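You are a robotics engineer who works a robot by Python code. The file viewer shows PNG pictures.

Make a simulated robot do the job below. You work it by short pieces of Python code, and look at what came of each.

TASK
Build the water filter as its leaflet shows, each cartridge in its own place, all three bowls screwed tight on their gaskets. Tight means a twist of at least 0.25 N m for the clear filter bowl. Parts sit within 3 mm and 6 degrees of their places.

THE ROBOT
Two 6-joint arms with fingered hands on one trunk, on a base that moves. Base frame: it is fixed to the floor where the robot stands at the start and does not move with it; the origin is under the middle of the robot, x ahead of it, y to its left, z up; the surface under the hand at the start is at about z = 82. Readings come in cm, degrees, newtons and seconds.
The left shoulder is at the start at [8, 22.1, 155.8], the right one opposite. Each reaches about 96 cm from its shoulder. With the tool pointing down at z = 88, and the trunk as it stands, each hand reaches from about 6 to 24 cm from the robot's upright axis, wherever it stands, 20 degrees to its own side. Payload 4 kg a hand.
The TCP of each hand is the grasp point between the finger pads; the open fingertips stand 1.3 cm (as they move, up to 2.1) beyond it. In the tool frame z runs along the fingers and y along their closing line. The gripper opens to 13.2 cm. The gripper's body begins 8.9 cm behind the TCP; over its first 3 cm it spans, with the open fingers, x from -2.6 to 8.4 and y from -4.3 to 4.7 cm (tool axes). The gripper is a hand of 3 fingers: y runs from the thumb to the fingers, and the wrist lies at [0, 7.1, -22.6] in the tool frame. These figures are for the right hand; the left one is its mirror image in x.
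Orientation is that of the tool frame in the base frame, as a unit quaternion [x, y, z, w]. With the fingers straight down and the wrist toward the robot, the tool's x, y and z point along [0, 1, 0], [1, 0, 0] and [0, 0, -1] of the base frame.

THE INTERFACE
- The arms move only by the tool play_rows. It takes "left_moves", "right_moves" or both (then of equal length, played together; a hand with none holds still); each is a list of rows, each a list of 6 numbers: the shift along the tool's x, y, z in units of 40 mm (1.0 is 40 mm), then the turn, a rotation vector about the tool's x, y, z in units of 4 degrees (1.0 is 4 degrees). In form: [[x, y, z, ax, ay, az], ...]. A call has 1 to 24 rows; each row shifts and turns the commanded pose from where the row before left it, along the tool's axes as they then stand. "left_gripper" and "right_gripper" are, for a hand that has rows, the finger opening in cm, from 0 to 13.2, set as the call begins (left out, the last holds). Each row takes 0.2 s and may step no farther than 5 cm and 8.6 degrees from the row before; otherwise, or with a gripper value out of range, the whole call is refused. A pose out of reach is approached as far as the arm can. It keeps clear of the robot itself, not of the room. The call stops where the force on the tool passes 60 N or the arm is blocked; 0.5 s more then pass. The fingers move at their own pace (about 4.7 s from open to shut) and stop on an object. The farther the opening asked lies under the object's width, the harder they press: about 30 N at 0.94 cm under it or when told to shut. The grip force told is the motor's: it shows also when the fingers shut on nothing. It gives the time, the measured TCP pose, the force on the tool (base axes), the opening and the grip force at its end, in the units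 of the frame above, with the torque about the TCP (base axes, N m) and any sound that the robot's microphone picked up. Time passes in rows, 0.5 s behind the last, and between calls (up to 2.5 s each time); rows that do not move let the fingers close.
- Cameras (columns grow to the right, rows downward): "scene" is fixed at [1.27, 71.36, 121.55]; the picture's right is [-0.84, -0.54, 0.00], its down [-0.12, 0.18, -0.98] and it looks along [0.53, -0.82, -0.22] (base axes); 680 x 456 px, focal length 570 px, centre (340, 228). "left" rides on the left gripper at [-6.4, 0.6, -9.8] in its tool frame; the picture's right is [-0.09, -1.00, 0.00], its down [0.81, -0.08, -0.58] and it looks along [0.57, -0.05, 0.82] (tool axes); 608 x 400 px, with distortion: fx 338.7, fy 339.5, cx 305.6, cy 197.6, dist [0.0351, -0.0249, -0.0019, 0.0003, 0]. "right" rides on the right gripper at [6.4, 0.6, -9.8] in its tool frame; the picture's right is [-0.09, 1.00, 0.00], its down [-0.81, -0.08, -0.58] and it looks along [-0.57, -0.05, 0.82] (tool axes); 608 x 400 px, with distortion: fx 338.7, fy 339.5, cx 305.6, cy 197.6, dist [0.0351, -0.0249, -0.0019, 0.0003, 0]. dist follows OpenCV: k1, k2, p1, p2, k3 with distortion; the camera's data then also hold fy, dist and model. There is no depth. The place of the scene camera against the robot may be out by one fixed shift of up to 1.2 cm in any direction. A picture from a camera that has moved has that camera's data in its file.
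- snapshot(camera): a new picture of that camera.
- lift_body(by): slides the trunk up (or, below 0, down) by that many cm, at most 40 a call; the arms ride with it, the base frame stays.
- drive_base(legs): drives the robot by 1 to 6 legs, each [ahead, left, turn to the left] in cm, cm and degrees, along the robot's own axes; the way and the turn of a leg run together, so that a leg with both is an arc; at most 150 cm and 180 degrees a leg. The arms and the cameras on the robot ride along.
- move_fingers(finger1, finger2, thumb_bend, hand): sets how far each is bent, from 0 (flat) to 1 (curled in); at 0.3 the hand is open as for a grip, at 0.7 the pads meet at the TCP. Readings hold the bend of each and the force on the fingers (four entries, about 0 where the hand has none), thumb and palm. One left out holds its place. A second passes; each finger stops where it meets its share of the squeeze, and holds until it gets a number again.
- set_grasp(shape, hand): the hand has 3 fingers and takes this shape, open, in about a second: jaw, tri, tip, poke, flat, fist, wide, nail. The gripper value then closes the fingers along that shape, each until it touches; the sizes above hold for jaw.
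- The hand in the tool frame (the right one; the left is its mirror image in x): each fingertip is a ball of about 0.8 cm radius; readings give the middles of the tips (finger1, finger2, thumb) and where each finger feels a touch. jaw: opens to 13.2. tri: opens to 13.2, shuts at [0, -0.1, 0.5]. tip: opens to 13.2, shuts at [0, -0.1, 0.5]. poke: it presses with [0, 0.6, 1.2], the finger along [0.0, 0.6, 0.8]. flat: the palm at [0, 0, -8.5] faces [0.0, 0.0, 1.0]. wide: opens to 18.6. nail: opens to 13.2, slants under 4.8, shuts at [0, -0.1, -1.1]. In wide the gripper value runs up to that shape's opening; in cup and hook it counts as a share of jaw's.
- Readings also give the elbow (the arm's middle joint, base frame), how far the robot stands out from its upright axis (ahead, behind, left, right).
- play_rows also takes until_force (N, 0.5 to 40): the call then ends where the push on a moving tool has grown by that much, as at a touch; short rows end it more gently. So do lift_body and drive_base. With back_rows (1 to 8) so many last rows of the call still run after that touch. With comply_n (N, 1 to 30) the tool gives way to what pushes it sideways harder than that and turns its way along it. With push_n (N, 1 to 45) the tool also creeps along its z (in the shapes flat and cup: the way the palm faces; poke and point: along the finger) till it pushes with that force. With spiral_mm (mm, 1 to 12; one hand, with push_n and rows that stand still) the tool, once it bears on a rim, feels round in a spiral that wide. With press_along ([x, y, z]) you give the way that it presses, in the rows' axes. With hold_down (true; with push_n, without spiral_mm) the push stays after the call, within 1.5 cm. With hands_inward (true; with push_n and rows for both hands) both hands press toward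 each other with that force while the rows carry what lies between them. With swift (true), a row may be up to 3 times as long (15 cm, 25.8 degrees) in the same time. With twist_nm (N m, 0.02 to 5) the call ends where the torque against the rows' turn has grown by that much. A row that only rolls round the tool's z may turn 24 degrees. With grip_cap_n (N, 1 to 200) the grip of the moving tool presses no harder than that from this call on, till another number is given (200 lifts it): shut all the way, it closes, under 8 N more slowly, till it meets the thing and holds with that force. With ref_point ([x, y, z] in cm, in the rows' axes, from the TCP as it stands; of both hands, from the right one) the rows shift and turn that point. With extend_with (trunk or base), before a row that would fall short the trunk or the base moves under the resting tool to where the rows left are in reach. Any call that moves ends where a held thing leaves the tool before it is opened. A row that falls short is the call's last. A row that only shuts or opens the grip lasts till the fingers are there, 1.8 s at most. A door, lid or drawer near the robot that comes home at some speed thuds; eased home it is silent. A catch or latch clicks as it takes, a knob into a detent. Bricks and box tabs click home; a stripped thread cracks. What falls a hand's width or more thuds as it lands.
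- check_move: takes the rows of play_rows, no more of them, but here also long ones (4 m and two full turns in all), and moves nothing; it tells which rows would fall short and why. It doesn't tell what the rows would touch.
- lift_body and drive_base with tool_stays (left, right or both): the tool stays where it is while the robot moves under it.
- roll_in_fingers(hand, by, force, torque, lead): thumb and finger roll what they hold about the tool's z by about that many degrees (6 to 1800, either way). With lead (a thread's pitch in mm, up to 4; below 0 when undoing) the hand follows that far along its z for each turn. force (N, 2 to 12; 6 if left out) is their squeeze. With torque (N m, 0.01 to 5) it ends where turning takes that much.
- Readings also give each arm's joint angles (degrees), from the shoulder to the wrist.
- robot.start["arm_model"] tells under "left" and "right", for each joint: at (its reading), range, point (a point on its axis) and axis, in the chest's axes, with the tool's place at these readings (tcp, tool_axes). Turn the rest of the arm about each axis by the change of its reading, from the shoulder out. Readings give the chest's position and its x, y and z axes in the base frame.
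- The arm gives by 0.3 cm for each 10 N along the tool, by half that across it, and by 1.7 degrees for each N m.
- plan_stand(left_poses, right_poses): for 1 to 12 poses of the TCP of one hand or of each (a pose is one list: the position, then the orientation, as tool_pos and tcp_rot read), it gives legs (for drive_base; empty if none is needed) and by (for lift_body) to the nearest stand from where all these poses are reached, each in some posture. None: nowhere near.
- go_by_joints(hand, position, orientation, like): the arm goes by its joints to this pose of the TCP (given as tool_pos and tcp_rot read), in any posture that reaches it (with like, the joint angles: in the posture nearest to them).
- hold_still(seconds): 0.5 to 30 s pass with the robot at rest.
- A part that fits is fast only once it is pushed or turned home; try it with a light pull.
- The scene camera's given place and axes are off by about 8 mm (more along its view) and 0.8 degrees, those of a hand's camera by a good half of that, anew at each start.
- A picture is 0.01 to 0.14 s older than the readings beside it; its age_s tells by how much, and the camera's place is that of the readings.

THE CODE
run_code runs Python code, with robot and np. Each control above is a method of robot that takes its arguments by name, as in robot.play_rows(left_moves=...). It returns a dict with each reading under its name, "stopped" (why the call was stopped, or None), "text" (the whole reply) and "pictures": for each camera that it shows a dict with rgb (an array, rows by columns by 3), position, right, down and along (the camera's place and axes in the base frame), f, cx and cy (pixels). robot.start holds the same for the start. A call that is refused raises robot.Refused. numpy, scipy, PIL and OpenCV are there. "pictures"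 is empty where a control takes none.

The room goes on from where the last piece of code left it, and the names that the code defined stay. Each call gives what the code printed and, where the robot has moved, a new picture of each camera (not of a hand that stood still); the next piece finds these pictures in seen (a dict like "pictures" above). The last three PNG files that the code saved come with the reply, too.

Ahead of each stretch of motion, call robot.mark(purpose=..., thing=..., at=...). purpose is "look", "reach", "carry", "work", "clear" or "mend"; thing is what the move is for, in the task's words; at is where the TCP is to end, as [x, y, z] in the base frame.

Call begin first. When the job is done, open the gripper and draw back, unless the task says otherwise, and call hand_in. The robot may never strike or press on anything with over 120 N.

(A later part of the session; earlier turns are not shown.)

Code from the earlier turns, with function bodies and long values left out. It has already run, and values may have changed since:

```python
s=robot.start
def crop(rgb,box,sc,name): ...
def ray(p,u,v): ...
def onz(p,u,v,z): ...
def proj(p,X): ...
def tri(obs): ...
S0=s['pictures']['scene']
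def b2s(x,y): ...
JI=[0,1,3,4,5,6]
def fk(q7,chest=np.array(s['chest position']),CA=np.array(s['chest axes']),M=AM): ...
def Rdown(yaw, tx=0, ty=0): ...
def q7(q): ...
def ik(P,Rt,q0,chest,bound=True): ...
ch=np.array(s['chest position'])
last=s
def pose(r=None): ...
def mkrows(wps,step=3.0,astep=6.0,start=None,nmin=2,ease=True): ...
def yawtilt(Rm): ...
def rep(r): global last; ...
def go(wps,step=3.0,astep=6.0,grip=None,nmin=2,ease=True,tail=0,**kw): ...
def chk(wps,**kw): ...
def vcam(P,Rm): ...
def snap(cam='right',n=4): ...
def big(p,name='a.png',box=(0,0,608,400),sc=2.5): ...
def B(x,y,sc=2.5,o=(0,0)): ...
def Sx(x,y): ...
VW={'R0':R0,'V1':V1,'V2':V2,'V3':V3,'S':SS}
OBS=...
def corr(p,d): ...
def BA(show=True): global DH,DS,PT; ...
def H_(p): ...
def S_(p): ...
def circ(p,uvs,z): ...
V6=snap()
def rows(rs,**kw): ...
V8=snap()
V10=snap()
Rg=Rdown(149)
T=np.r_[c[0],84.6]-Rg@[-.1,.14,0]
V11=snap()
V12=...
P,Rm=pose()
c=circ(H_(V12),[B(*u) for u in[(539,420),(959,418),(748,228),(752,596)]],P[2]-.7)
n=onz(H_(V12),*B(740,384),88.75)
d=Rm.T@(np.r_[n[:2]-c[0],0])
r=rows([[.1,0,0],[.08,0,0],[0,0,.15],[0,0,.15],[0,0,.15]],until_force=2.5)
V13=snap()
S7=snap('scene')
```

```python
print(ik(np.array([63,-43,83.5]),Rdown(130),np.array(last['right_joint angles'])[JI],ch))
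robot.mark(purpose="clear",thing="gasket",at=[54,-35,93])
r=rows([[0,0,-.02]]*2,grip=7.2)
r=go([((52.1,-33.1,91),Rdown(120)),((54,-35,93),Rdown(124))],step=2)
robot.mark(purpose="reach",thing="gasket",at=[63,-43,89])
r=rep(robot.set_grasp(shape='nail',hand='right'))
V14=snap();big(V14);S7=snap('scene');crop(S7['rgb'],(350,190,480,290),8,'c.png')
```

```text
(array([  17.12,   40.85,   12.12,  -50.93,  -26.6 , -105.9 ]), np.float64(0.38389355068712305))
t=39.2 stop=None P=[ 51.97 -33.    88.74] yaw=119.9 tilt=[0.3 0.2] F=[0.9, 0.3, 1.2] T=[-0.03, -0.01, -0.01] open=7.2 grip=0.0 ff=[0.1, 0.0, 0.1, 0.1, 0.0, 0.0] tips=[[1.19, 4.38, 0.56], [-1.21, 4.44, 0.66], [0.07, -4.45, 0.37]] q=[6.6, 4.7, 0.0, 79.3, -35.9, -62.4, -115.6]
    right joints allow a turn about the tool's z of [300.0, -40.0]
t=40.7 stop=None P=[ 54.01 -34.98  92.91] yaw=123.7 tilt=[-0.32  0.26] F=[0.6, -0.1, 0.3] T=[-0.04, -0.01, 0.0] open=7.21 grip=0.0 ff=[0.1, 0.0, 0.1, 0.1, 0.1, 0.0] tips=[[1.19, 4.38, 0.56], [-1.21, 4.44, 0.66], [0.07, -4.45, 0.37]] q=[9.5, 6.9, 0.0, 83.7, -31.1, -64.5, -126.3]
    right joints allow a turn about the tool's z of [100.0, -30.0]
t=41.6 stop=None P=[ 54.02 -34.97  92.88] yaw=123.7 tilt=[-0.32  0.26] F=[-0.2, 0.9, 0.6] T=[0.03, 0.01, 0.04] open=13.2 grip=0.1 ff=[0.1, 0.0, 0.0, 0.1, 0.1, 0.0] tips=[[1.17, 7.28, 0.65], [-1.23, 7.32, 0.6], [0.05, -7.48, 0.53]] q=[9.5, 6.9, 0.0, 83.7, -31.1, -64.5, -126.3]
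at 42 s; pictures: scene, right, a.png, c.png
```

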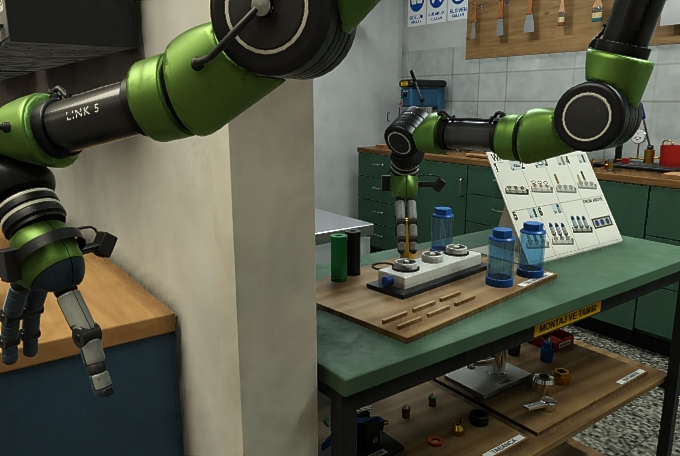

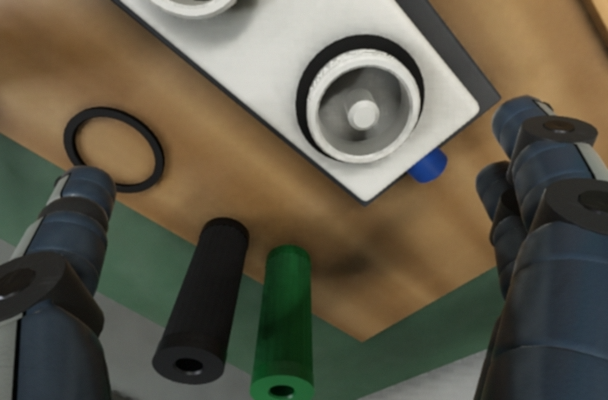

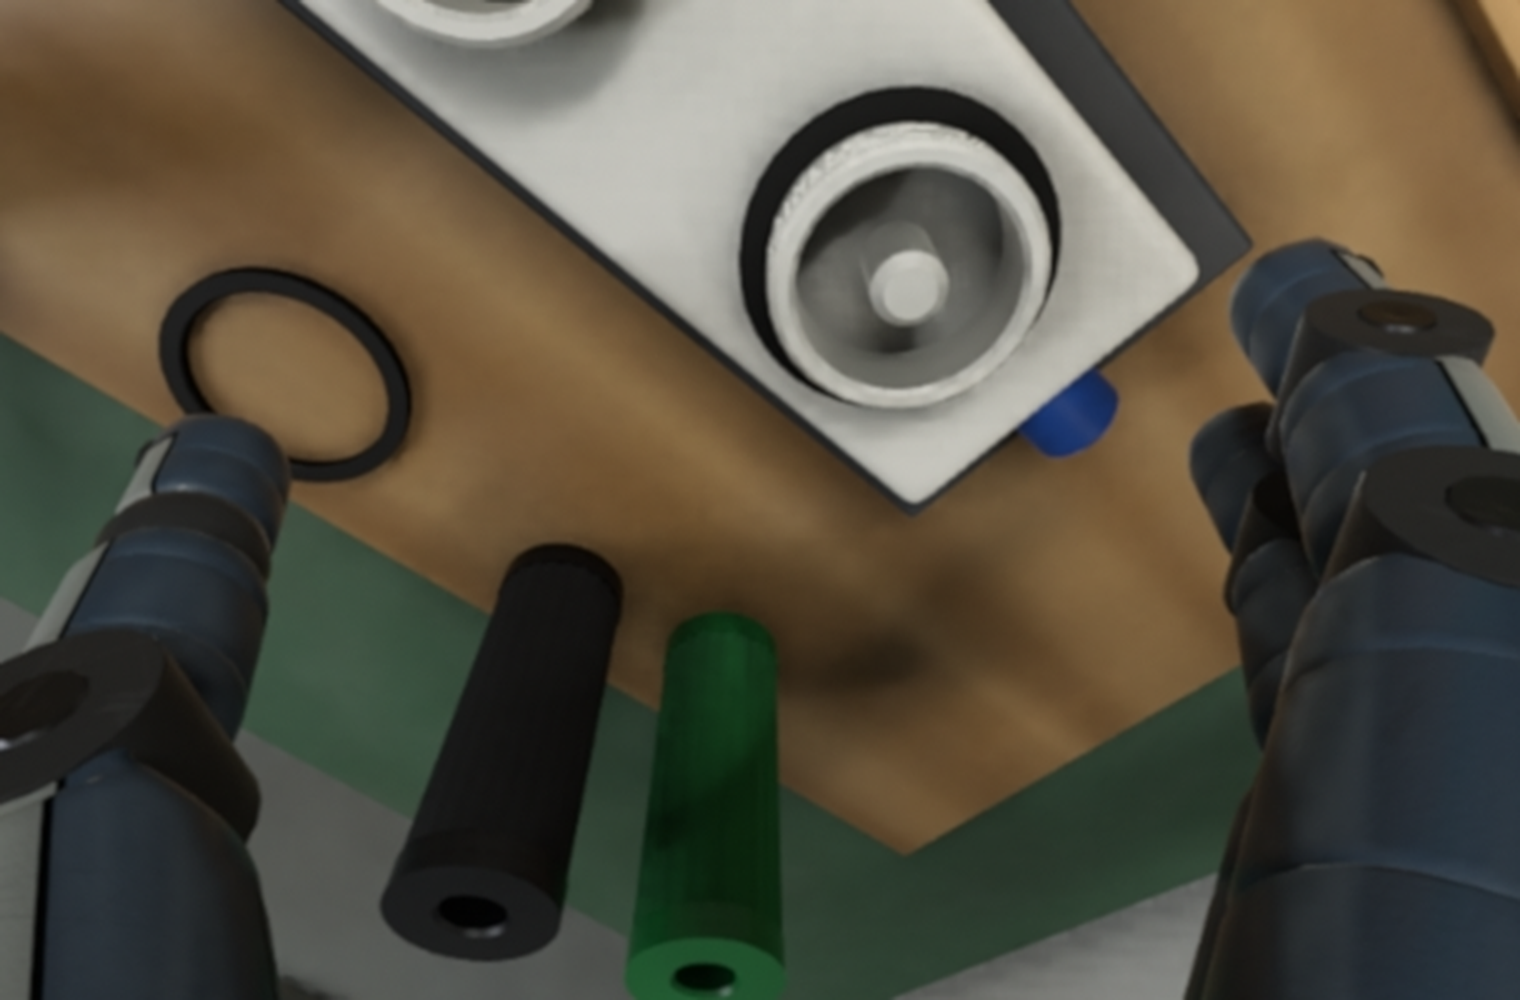

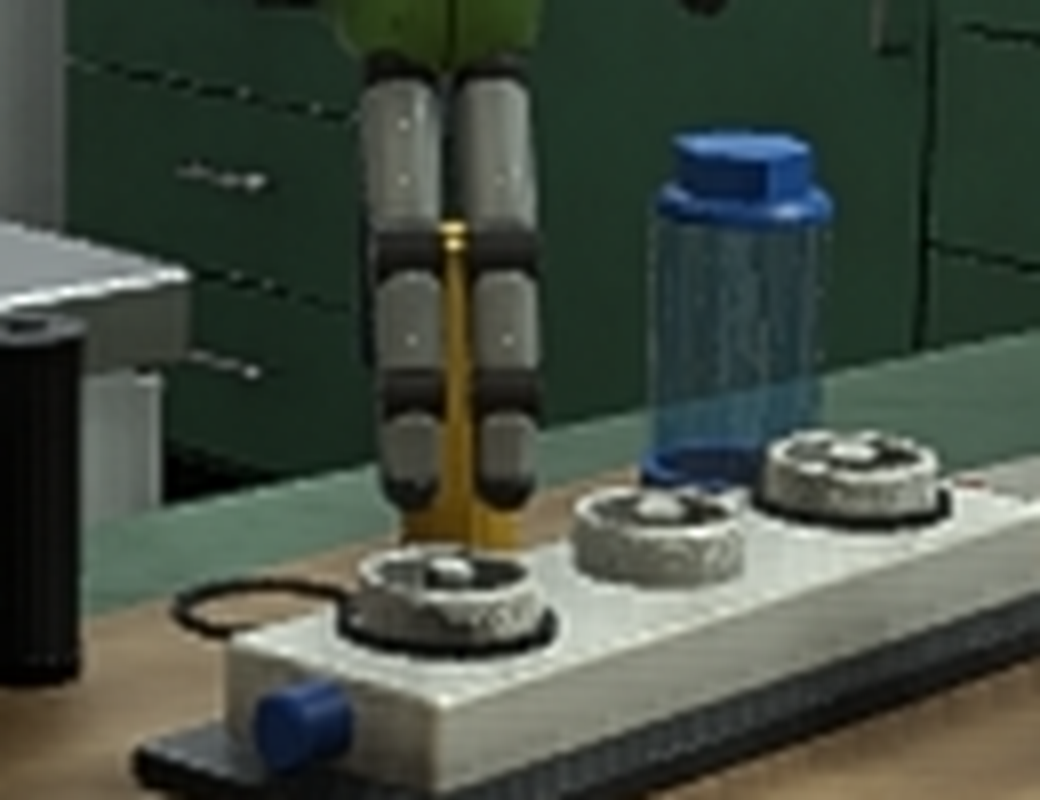

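```python
VW.update(V12=V12,V14=V14,V8=V8)
OBS['sp1']+=[('V12',B(740,384)),('V14',B(906,294))]
OBS['sp3']+=[('V8',B(589,662,5,(180,50)))]
OBS['htn']+=[('V14',B(1199,270))]
OBS['blk']+=[('V14',B(472,914))]
OBS['grn']=[('V14',B(704,978)),('S',b2s(130,204))]
OBS['bf']=[('V14',B(905,856)),('V12',B(888,918))]
OBS['pn']=[('V14',B(1253,243)),('V12',B(1172,283)),('S',Sx(428,655))]
BA()
print(circ(H_(V14),[B(*u) for u in[(159,348),(250,267),(411,400),(325,481),(365,315)]],83.35),circ(H_(V12),[B(*u) for u in[(21,438),(112,367),(294,505),(130,562),(240,418)]],83.35),circ(H_(V6),[B(*u) for u in[(722,735),(900,732),(815,671),(808,796)]],83.35))
L0=s['pictures']['left']
for uv in[(150,75),(97,118),(163,0)]: print(onz(L0,*uv,10),onz(L0,*uv,0))
for uv in[(176,314),(0,360),(100,262)]: print([onz(S0,*uv,z) for z in (85,90,92)])
```

```text
hand [ 0.52  0.19  0.41  0.08  0.   -0.13] scene [ 0.1  -0.18  0.43 -0.2  -0.36  0.03] rms 0.9152292013101138
r3 [ 42.5  -28.04  83.56] [[-2.6, 0.0], [1.3, -0.8], [-0.5, 2.7], [0.4, 0.1]]
r2 [ 44.46 -19.98  83.66] [[-1.2, -0.6], [1.1, -0.3], [-0.3, -0.0], [-0.5, 0.7]]
r2n [ 41.12 -19.07  83.56] [[1.9, -0.5], [-0.3, -0.1], [-0.6, 0.2]]
r3n [ 39.07 -27.19  83.5 ] [[3.3, -2.8], [0.2, 0.1], [-0.9, 0.9]]
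htn [ 49.9  -27.29  86.82] [[0.1, -0.5], [-0.2, -0.3], [0.1, 0.2]]
hbn [ 49.85 -27.25  84.58] [[0.8, -0.1], [-0.8, 0.5], [-0.1, -1.3]]
bn [40.31 -9.17 82.86] [[-0.0, 0.0], [0.0, 0.0]]
htr [ 43.44 -53.1   86.8 ] [[-0.1, -0.1], [-0.1, -0.0]]
htfr [ 50.53 -55.03  86.56] [[-0.1, -1.0], [0.5, -1.7], [-0.9, 0.4]]
pfr [ 51.39 -57.44  83.67] [[0.5, -0.6], [0.3, -0.2], [-0.5, 0.0]]
lb [ 53.78 -73.01  81.44] [[0.0, -0.0], [0.0, 0.0]]
ltl [ 49.32 -70.69 108.35] [[-0.0, -0.1], [-0.0, -0.1]]
lbr [  19.9  -104.69   82.15] [[-0.3, 0.0], [-0.6, -0.0]]
br [ 27.68 -59.83  82.71] [[-0.0, -0.0], [-0.0, 0.0]]
sp1 [ 52.34 -32.49  88.54] [[-0.1, 0.7], [-1.0, 0.9], [-0.1, 1.9], [0.8, -1.8]]
sp2 [ 50.19 -41.02  88.66] [[0.1, 0.1], [0.1, 0.2]]
sp3 [ 48.03 -49.53  88.75] [[-0.0, -0.4], [1.0, 0.9], [1.5, 0.2], [-1.0, -0.8]]
yel [ 61.55 -52.02  93.04] [[0.0, -0.1], [-0.3, 1.0], [0.2, -0.3]]
blk [ 66.6  -34.36  92.92] [[0.0, -0.0], [-0.7, 0.8], [0.4, -0.1]]
bC [ 56.4  -60.78  94.87] [[0.1, 0.1], [0.1, 0.2]]
bA [ 36.29 -45.06  94.96] [[0.5, 0.0], [0.2, 0.2]]
g3 [ 63.16 -42.83  83.11] [[0.1, 0.3], [-0.1, 0.4], [0.2, 0.5]]
grn [ 66.76 -29.02  92.91] [[-0.0, 0.1], [0.1, 0.1]]
bf [ 74.31 -16.75  82.13] [[0.2, 0.3], [-0.2, -0.2]]
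pn [ 49.04 -24.83  83.88] [[1.0, -1.0], [-0.8, 1.6], [0.1, 0.2]]
(array([ 63.04, -42.91]), np.float64(2.942), np.float64(0.011)) (array([ 63.  , -42.97]), np.float64(3.013), np.float64(0.021)) (array([ 62.97, -42.92]), np.float64(2.991), np.float64(0.099))
[96.52 63.38 10.  ] [100.66  66.55   0.  ]
[113.77  77.18  10.  ] [119.75  81.81  -0.  ]
[90.39 45.38 10.  ] [93.88 46.65  0.  ]
[array([76.31,  7.53, 85.  ]), array([66.04, 16.26, 90.  ]), array([61.94, 19.75, 92.  ])]
[array([83.61, 33.77, 85.  ]), array([72.35, 38.91, 90.  ]), array([67.84, 40.97, 92.  ])]
[array([116.74,  -5.74,  85.  ]), array([100.94,   4.81,  90.  ]), array([94.62,  9.03, 92.  ])]
at 42 s; pictures: none, as the robot has not moved
```

```python
robot.mark(purpose="reach",thing="gasket",at=[63,-43,89.5])
r=go([((57.5,-38.5,95.5),Rdown(127)),((63,-43,95.5),Rdown(132))],step=1.6,grip=7.0)
r=rep(robot.lift_body(by=-6))
V15=snap();big(V15);S7=snap('scene');crop(S7['rgb'],(325,170,455,290),8,'c.png')
print(r['chest position'])
```

```text
t=44.6 stop=None P=[ 63.06 -42.9   95.66] yaw=132.6 tilt=[ 0.17 -0.43] F=[0.3, -0.4, -0.3] T=[-0.03, -0.01, 0.02] open=6.98 grip=0.1 ff=[0.0, 0.0, 0.1, 0.0, 0.0, 0.0] tips=[[1.15, 4.29, 0.36], [-1.2, 4.25, 0.38], [0.03, -4.36, 0.26]] q=[17.5, 22.8, 0.0, 66.2, -22.8, -54.8, -142.4]
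    right joints allow a turn about the tool's z of [80.0, -20.0]
t=45.9 stop=None P=[ 63.02 -42.91  89.77] yaw=132.6 tilt=[ 0.17 -0.43] F=[0.9, 0.9, 0.6] T=[-0.03, 0.03, 0.02] open=6.98 grip=0.1 ff=[0.1, 0.1, 0.1, 0.1, 0.1, 0.1] tips=[[1.15, 4.29, 0.36], [-1.2, 4.25, 0.38], [0.03, -4.36, 0.26]] q=[17.5, 22.7, 0.0, 66.5, -22.8, -55.0, -142.4]
[0.31, -0.02, 149.85]
at 46 s; pictures: scene, right, left, a.png, c.png
```

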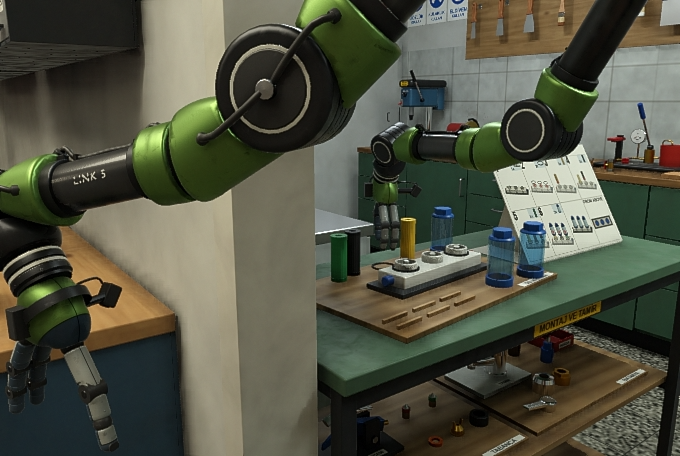

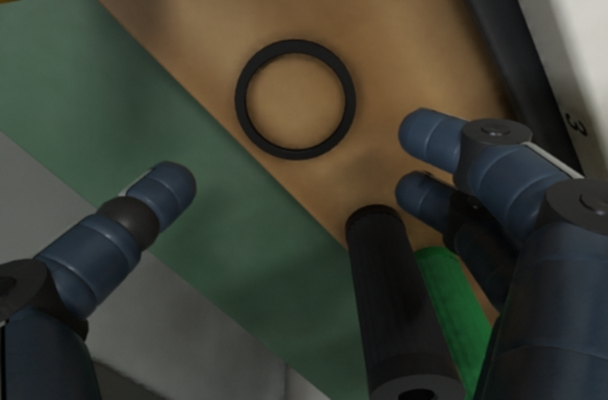

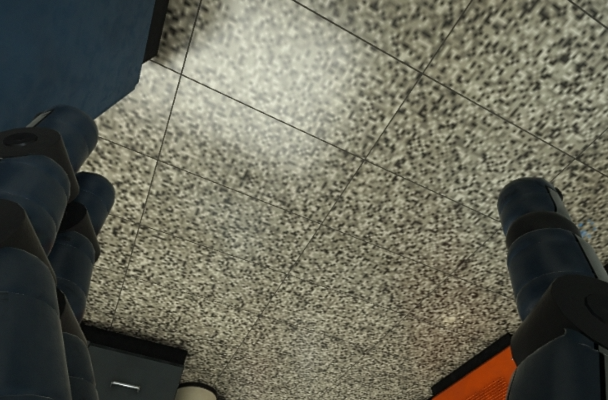

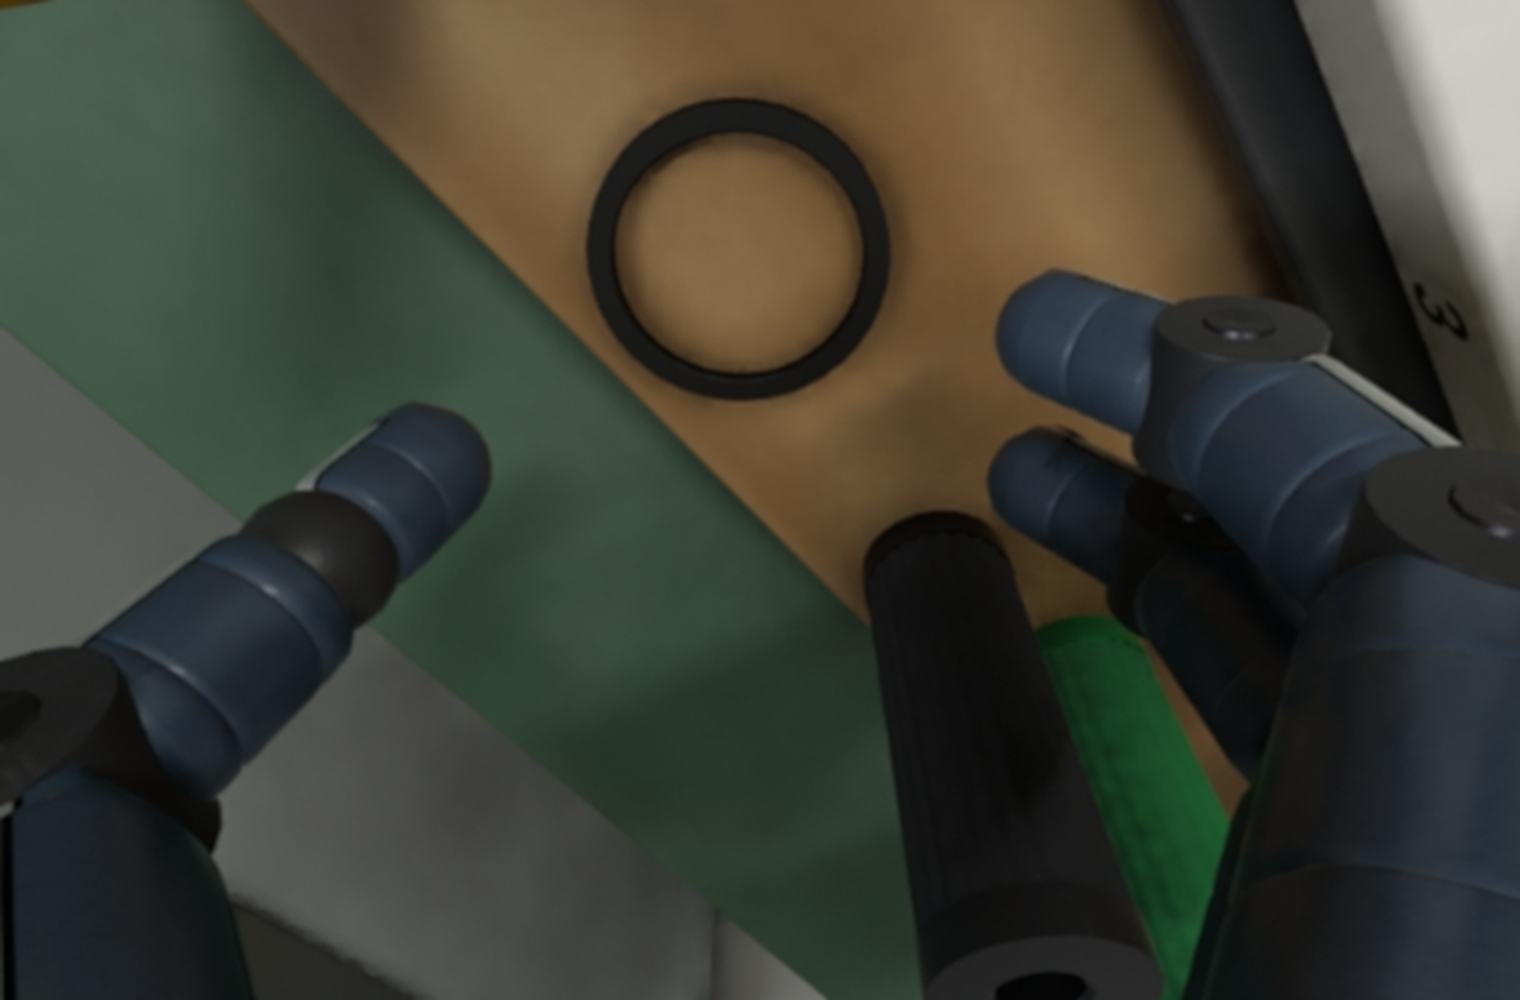

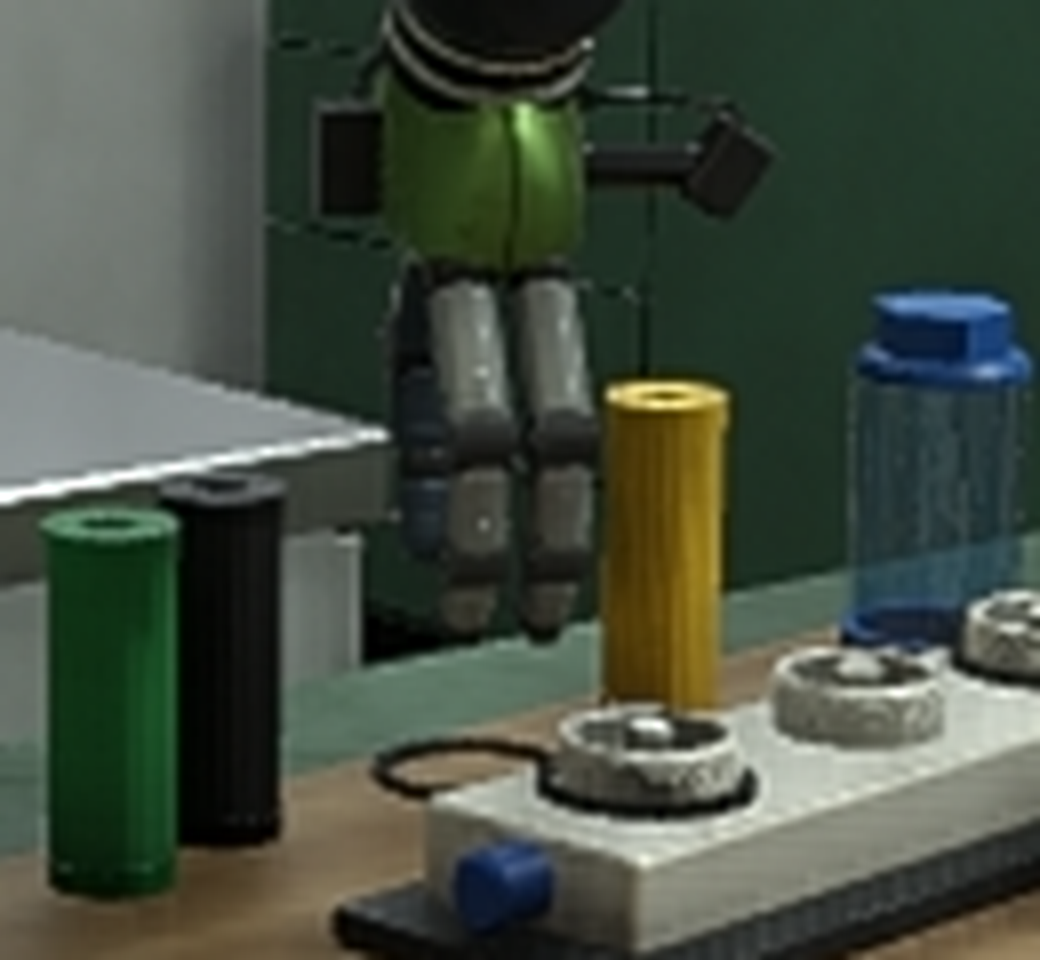

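```python
c=circ(H_(V15),[B(*u) for u in[(586,248),(891,250),(738,98),(740,400)]],83.35);print(c)
Rg=Rdown(112);T=np.r_[c[0],84.1]-Rg@[0,.12,0]
robot.mark(purpose="reach",thing="gasket",at=T.tolist())
r=go([(T+[0,0,1.4],Rg)],step=1.2,astep=4,grip=6.6)
V16=snap();big(V16)
c=circ(H_(V16),[B(*u) for u in[(586,248),(891,250),(738,98),(740,400)]],83.35)
```

```text
(array([ 62.98, -42.9 ]), np.float64(2.945), np.float64(0.008))
t=47.8 stop=None P=[ 63.04 -43.    85.37] yaw=112.1 tilt=[0.09 0.13] F=[-0.4, -0.7, 0.0] T=[-0.02, 0.02, 0.0] open=6.63 grip=0.1 ff=[0.0, 0.0, 0.0, 0.0, 0.0, 0.0] tips=[[1.26, 4.08, 0.1], [-1.21, 4.12, 0.1], [0.13, -4.26, 0.0]] q=[15.3, 28.6, 0.0, 49.7, -37.5, -57.4, -112.4]
    right joints allow a turn about the tool's z of [40.0, -40.0]
at 48 s; pictures: scene, right, a.png
```

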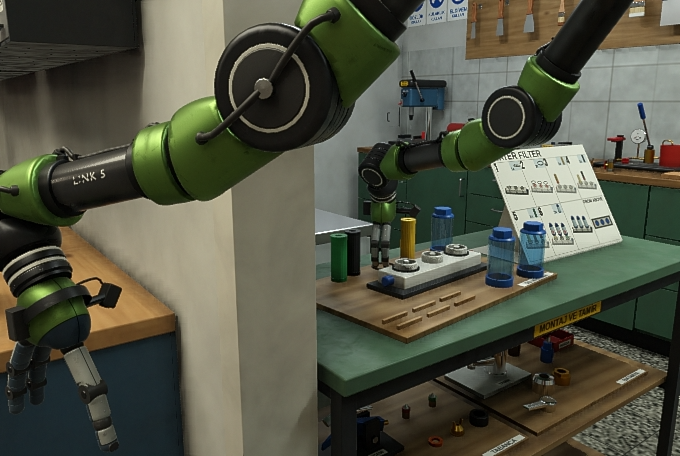

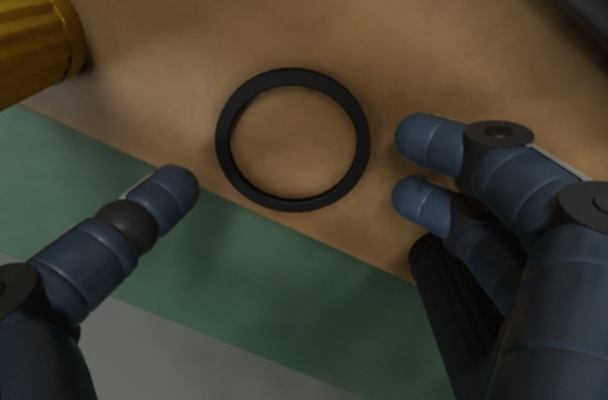

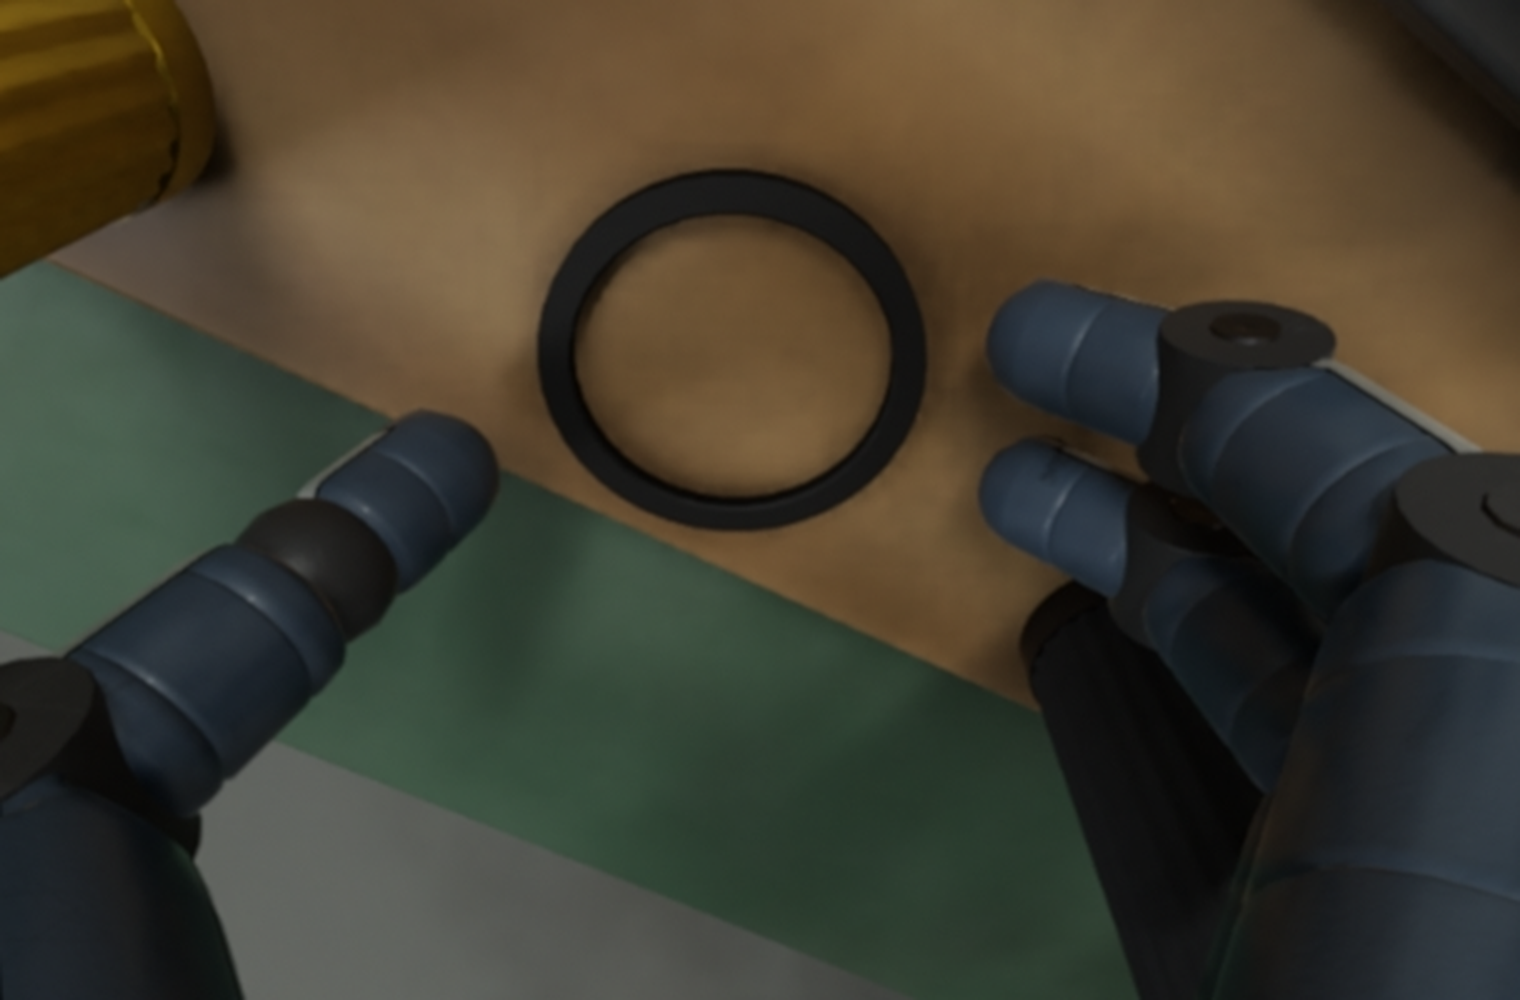

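```python
c=circ(H_(V16),[B(*u) for u in[(537,350),(928,355),(730,169),(735,531)]],83.35);P,Rm=pose();d=Rm.T@(np.r_[c[0],83.35]-P);print(c,d)
dx=(d[0]-.03)/5;dy=(d[1]-.05)/5
r=rows([[dx,dy,.28]]*5,grip=5.2)
V17=snap();big(V17,box=(150,50,450,260),sc=4)
```

```text
(array([ 63.14, -42.98]), np.float64(2.95), np.float64(0.019)) [-0.1  -0.01  2.02]
t=49.3 stop=None P=[ 63.2  -42.82  83.96] yaw=112.1 tilt=[0.09 0.13] F=[0.9, 0.3, 0.1] T=[0.02, -0.01, -0.01] open=5.33 grip=0.1 ff=[0.0, 0.0, 0.0, 0.0, 0.0, 0.0] tips=[[1.13, 3.26, -0.65], [-1.2, 3.19, -0.72], [0.03, -3.25, -0.91]] q=[15.2, 30.3, 0.0, 44.4, -39.0, -54.7, -109.7]
    right joints allow a turn about the tool's z of [20.0, -40.0]
at 49 s; pictures: scene, right, a.png
```

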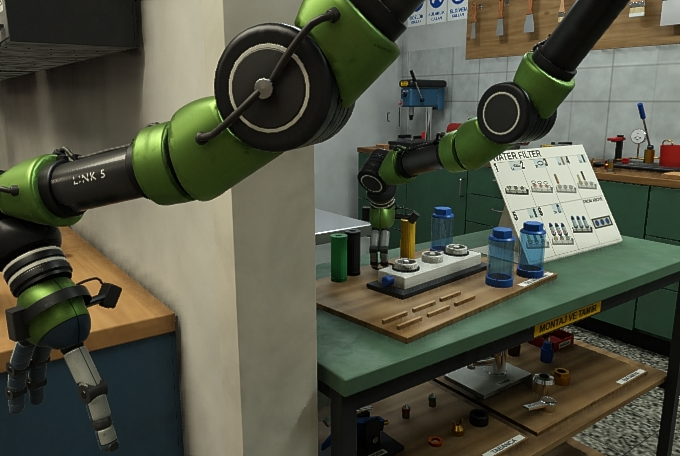

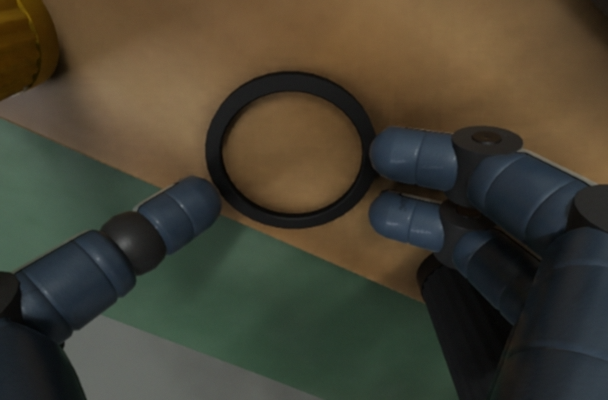

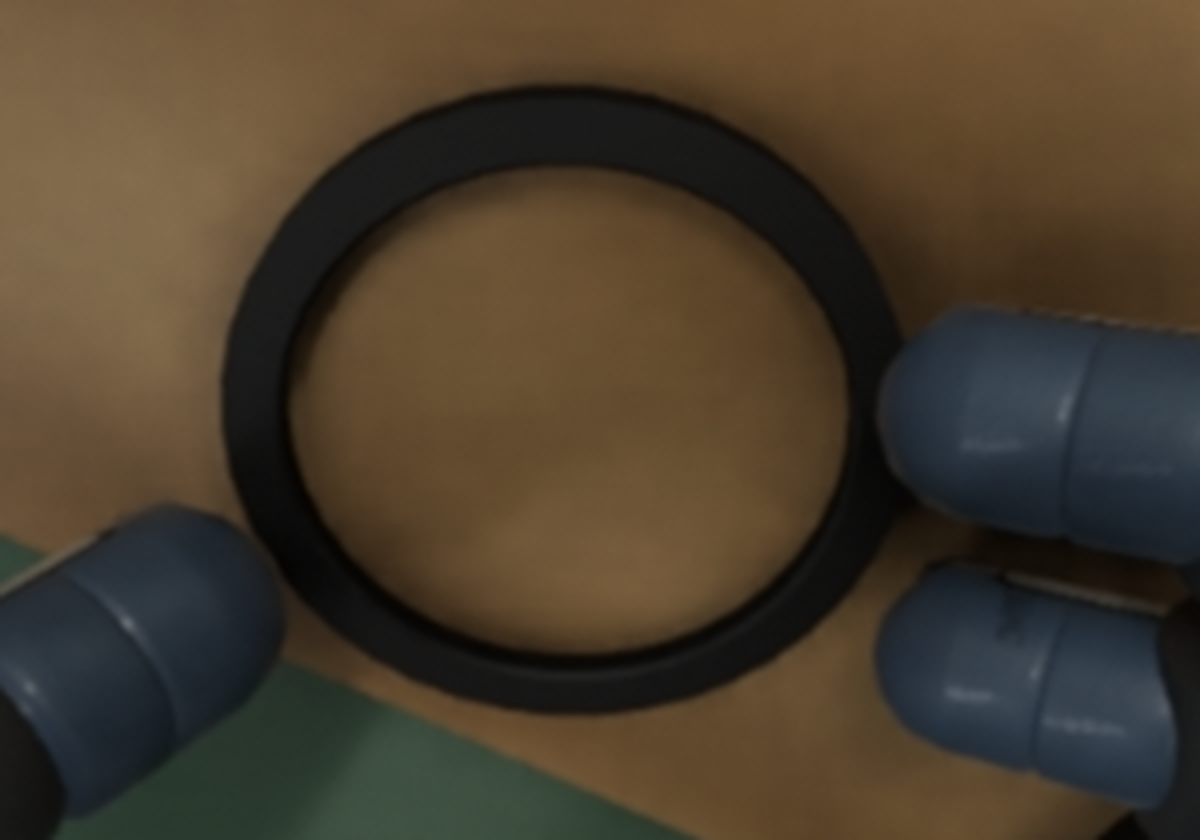

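```python
def C4(*u): return B(*u,4,(150,50))
c=circ(H_(V17),[C4(*u) for u in[(221,400),(570,86),(575,716),(800,632),(860,255)]],83.4);P,Rm=pose();d=Rm.T@(np.r_[c[0],83.4]-P);print(c,d)
r=rows([[np.clip(d[0]-.03,-.2,.2),np.clip(d[1]-.08,-.25,.25),.2]]+[[0,0,.15]]*6,until_force=3)
V18=snap();big(V18,box=(150,50,450,260),sc=4)
```

```text
(array([ 63.  , -42.92]), np.float64(2.929), np.float64(0.038)) [ 0.22 -0.02  0.56]
t=51.1 stop=stopped in row 7 (right hand): the force on the tool changed by as much as was asked; the commanded pose now lies on the row's line, as far along as the tool got P=[ 63.15 -43.17  83.25] yaw=112.1 tilt=[0.09 0.13] F=[-1.4, 0.1, 0.8] T=[-0.01, -0.02, 0.01] open=5.2 grip=0.0 ff=[0.3, 0.0, 0.0, 0.0, 0.4, 0.0] tips=[[1.22, 3.36, -0.82], [-1.24, 3.37, -0.81], [0.06, -3.54, -0.95]] q=[15.4, 30.9, 0.0, 42.3, -39.7, -53.3, -108.7]
    right_touch [None, None, [-0.21, -3.58, 0.05]]
    right joints allow a turn about the tool's z of [20.0, -40.0]
    stopped in row 7 (right hand) the force on the tool changed by as much as was asked; the commanded pose now lies on the row's line, as far along as the tool got
at 51 s; pictures: scene, right, a.png
```

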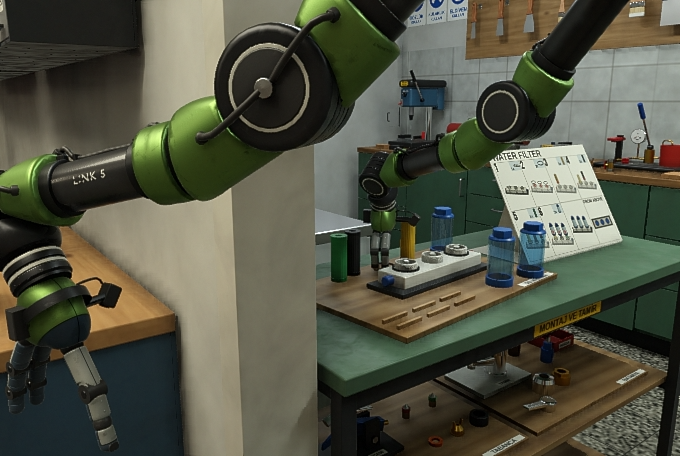

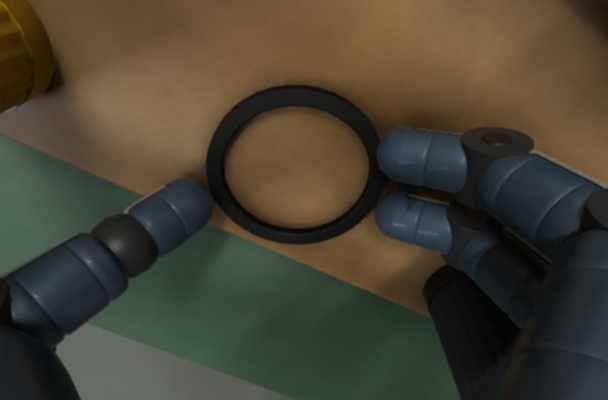

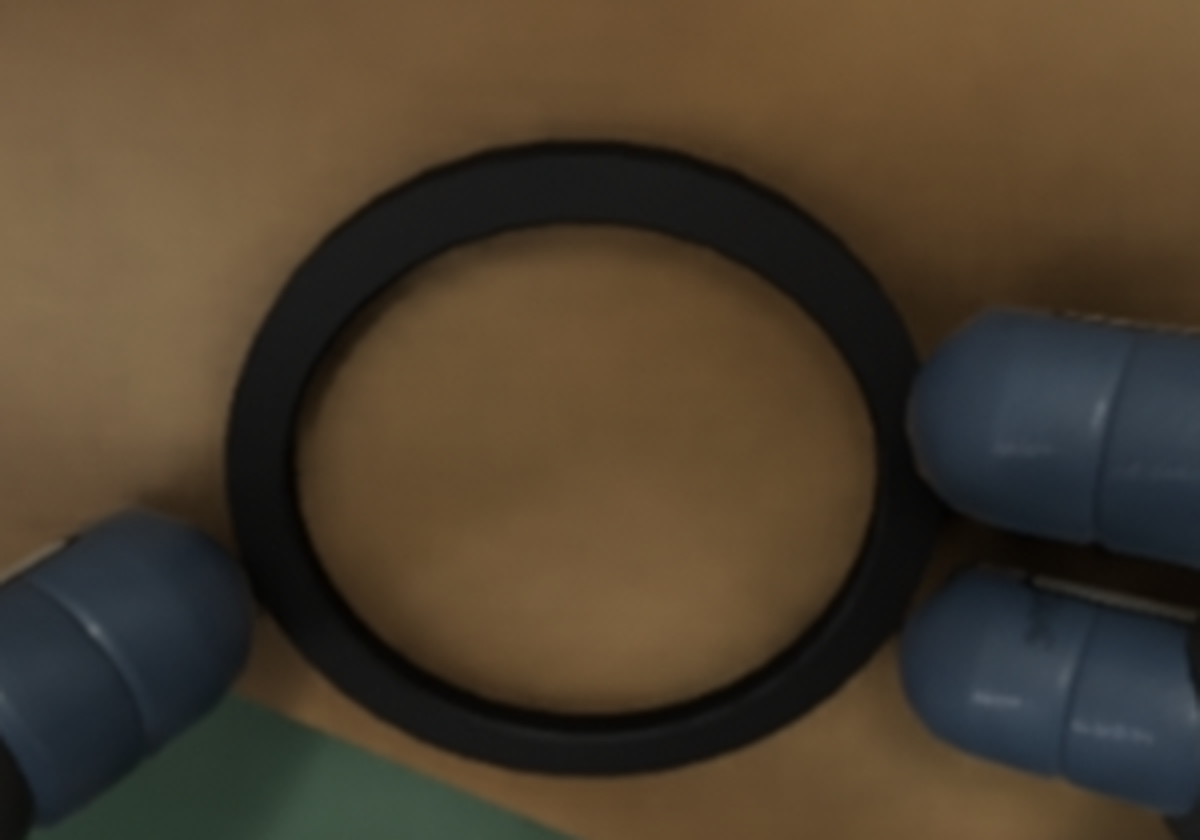

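```python
r=rows([[0,0,.08]]*3+[[0,0,0]]*2,grip=4.8,push_n=3,grip_cap_n=5)
V18=snap();big(V18,box=(150,50,450,260),sc=3)
r=rows([[0,0,0]]*7,grip=2.5,push_n=3,grip_cap_n=5)
V19=snap();big(V19,'b.png',box=(150,50,450,260),sc=4)
```

```text
t=52.2 stop=None P=[ 63.18 -43.23  83.17] yaw=112.0 tilt=[0.09 0.13] F=[-0.2, -0.2, 2.5] T=[0.0, 0.02, 0.01] open=4.65 grip=4.0 ff=[2.4, 0.3, 0.0, 0.0, 2.4, 0.1] tips=[[1.16, 3.21, -1.08], [-1.21, 3.1, -1.03], [0.05, -3.21, -1.12]] q=[15.5, 31.2, 0.0, 41.4, -40.0, -52.9, -108.2]
    left_mean force [-0.39, 0.01, 0.37]
    right_mean force [0.54, 0.89, 3.72]
    right_touch [[1.15, 2.82, -0.45], [-1.01, 2.66, -0.4], [-0.01, -2.82, -0.43]]
    right joints allow a turn about the tool's z of [20.0, -40.0]
t=53.9 stop=None P=[ 63.18 -43.21  83.15] yaw=112.0 tilt=[0.32 0.18] F=[-0.1, 1.4, 2.1] T=[-0.08, -0.01, -0.02] open=4.46 grip=4.9 ff=[4.1, 1.8, 0.0, 0.1, 4.6, 0.0] tips=[[1.23, 3.12, -1.11], [-1.12, 2.97, -1.09], [-0.06, -2.96, -1.31]] q=[15.4, 31.2, 0.0, 41.4, -40.1, -52.8, -108.1]
    left_mean force [0.21, 0.08, 0.12]
    right_mean force [-0.01, 0.89, 2.98]
    right_touch [[0.81, 2.68, -0.31], [-0.74, 2.59, -0.22], [0.19, -2.89, -0.34]]
    right joints allow a turn about the tool's z of [20.0, -40.0]
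at 54 s; pictures: scene, right, a.png, b.png
```

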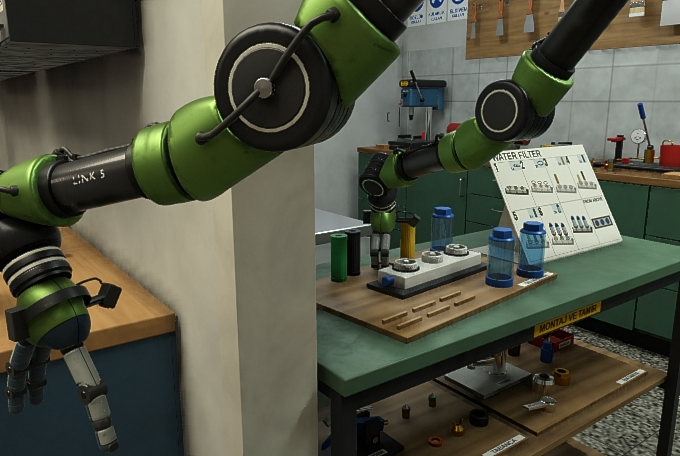

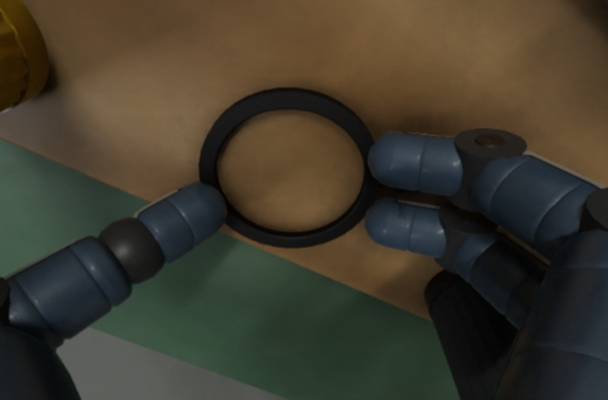

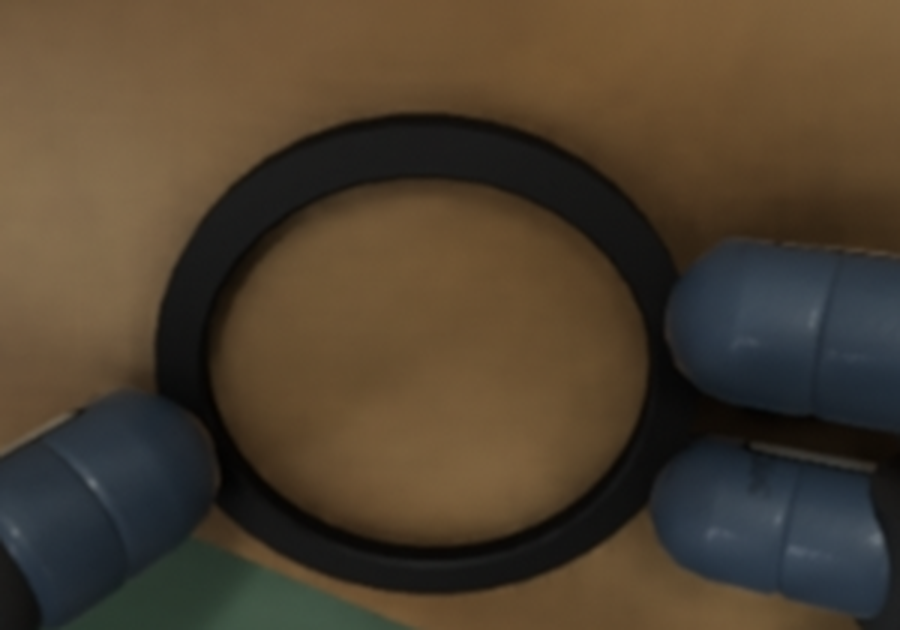

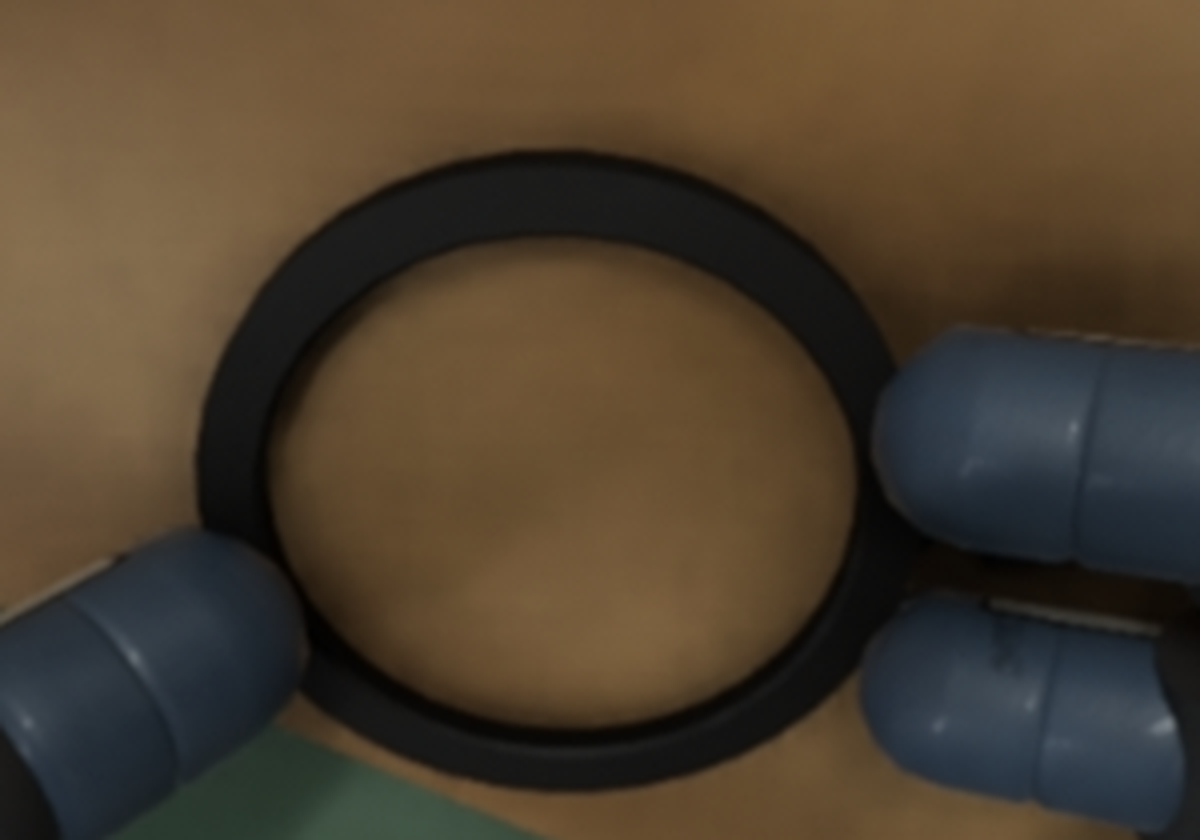

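```python
robot.mark(purpose="carry",thing="gasket",at=[50.1,-41.1,90])
r=rows([[0,0,-.1],[0,0,-.15],[0,0,-.25],[0,0,-.4]])
V20=snap();big(V20,'b.png',box=(150,50,450,260),sc=4);S7=snap('scene');crop(S7['rgb'],(350,230,420,285),12,'c.png')
```

```text
t=55.1 stop=None P=[ 63.25 -43.08  83.98] yaw=112.0 tilt=[0. 0.] F=[0.2, 0.1, -0.2] T=[0.01, 0.02, 0.0] open=4.43 grip=5.2 ff=[2.5, 1.1, 0.0, 0.0, 5.0, 0.1] tips=[[1.23, 3.12, -1.11], [-1.12, 2.97, -1.09], [0.09, -2.98, -1.22]] q=[15.4, 30.3, 0.0, 44.4, -39.0, -54.5, -109.9]
    right_touch [[0.68, 2.73, -0.34], [-0.73, 2.48, -0.41], [0.39, -3.01, -0.21]]
    right joints allow a turn about the tool's z of [30.0, -40.0]
at 55 s; pictures: scene, right, b.png, c.png
```

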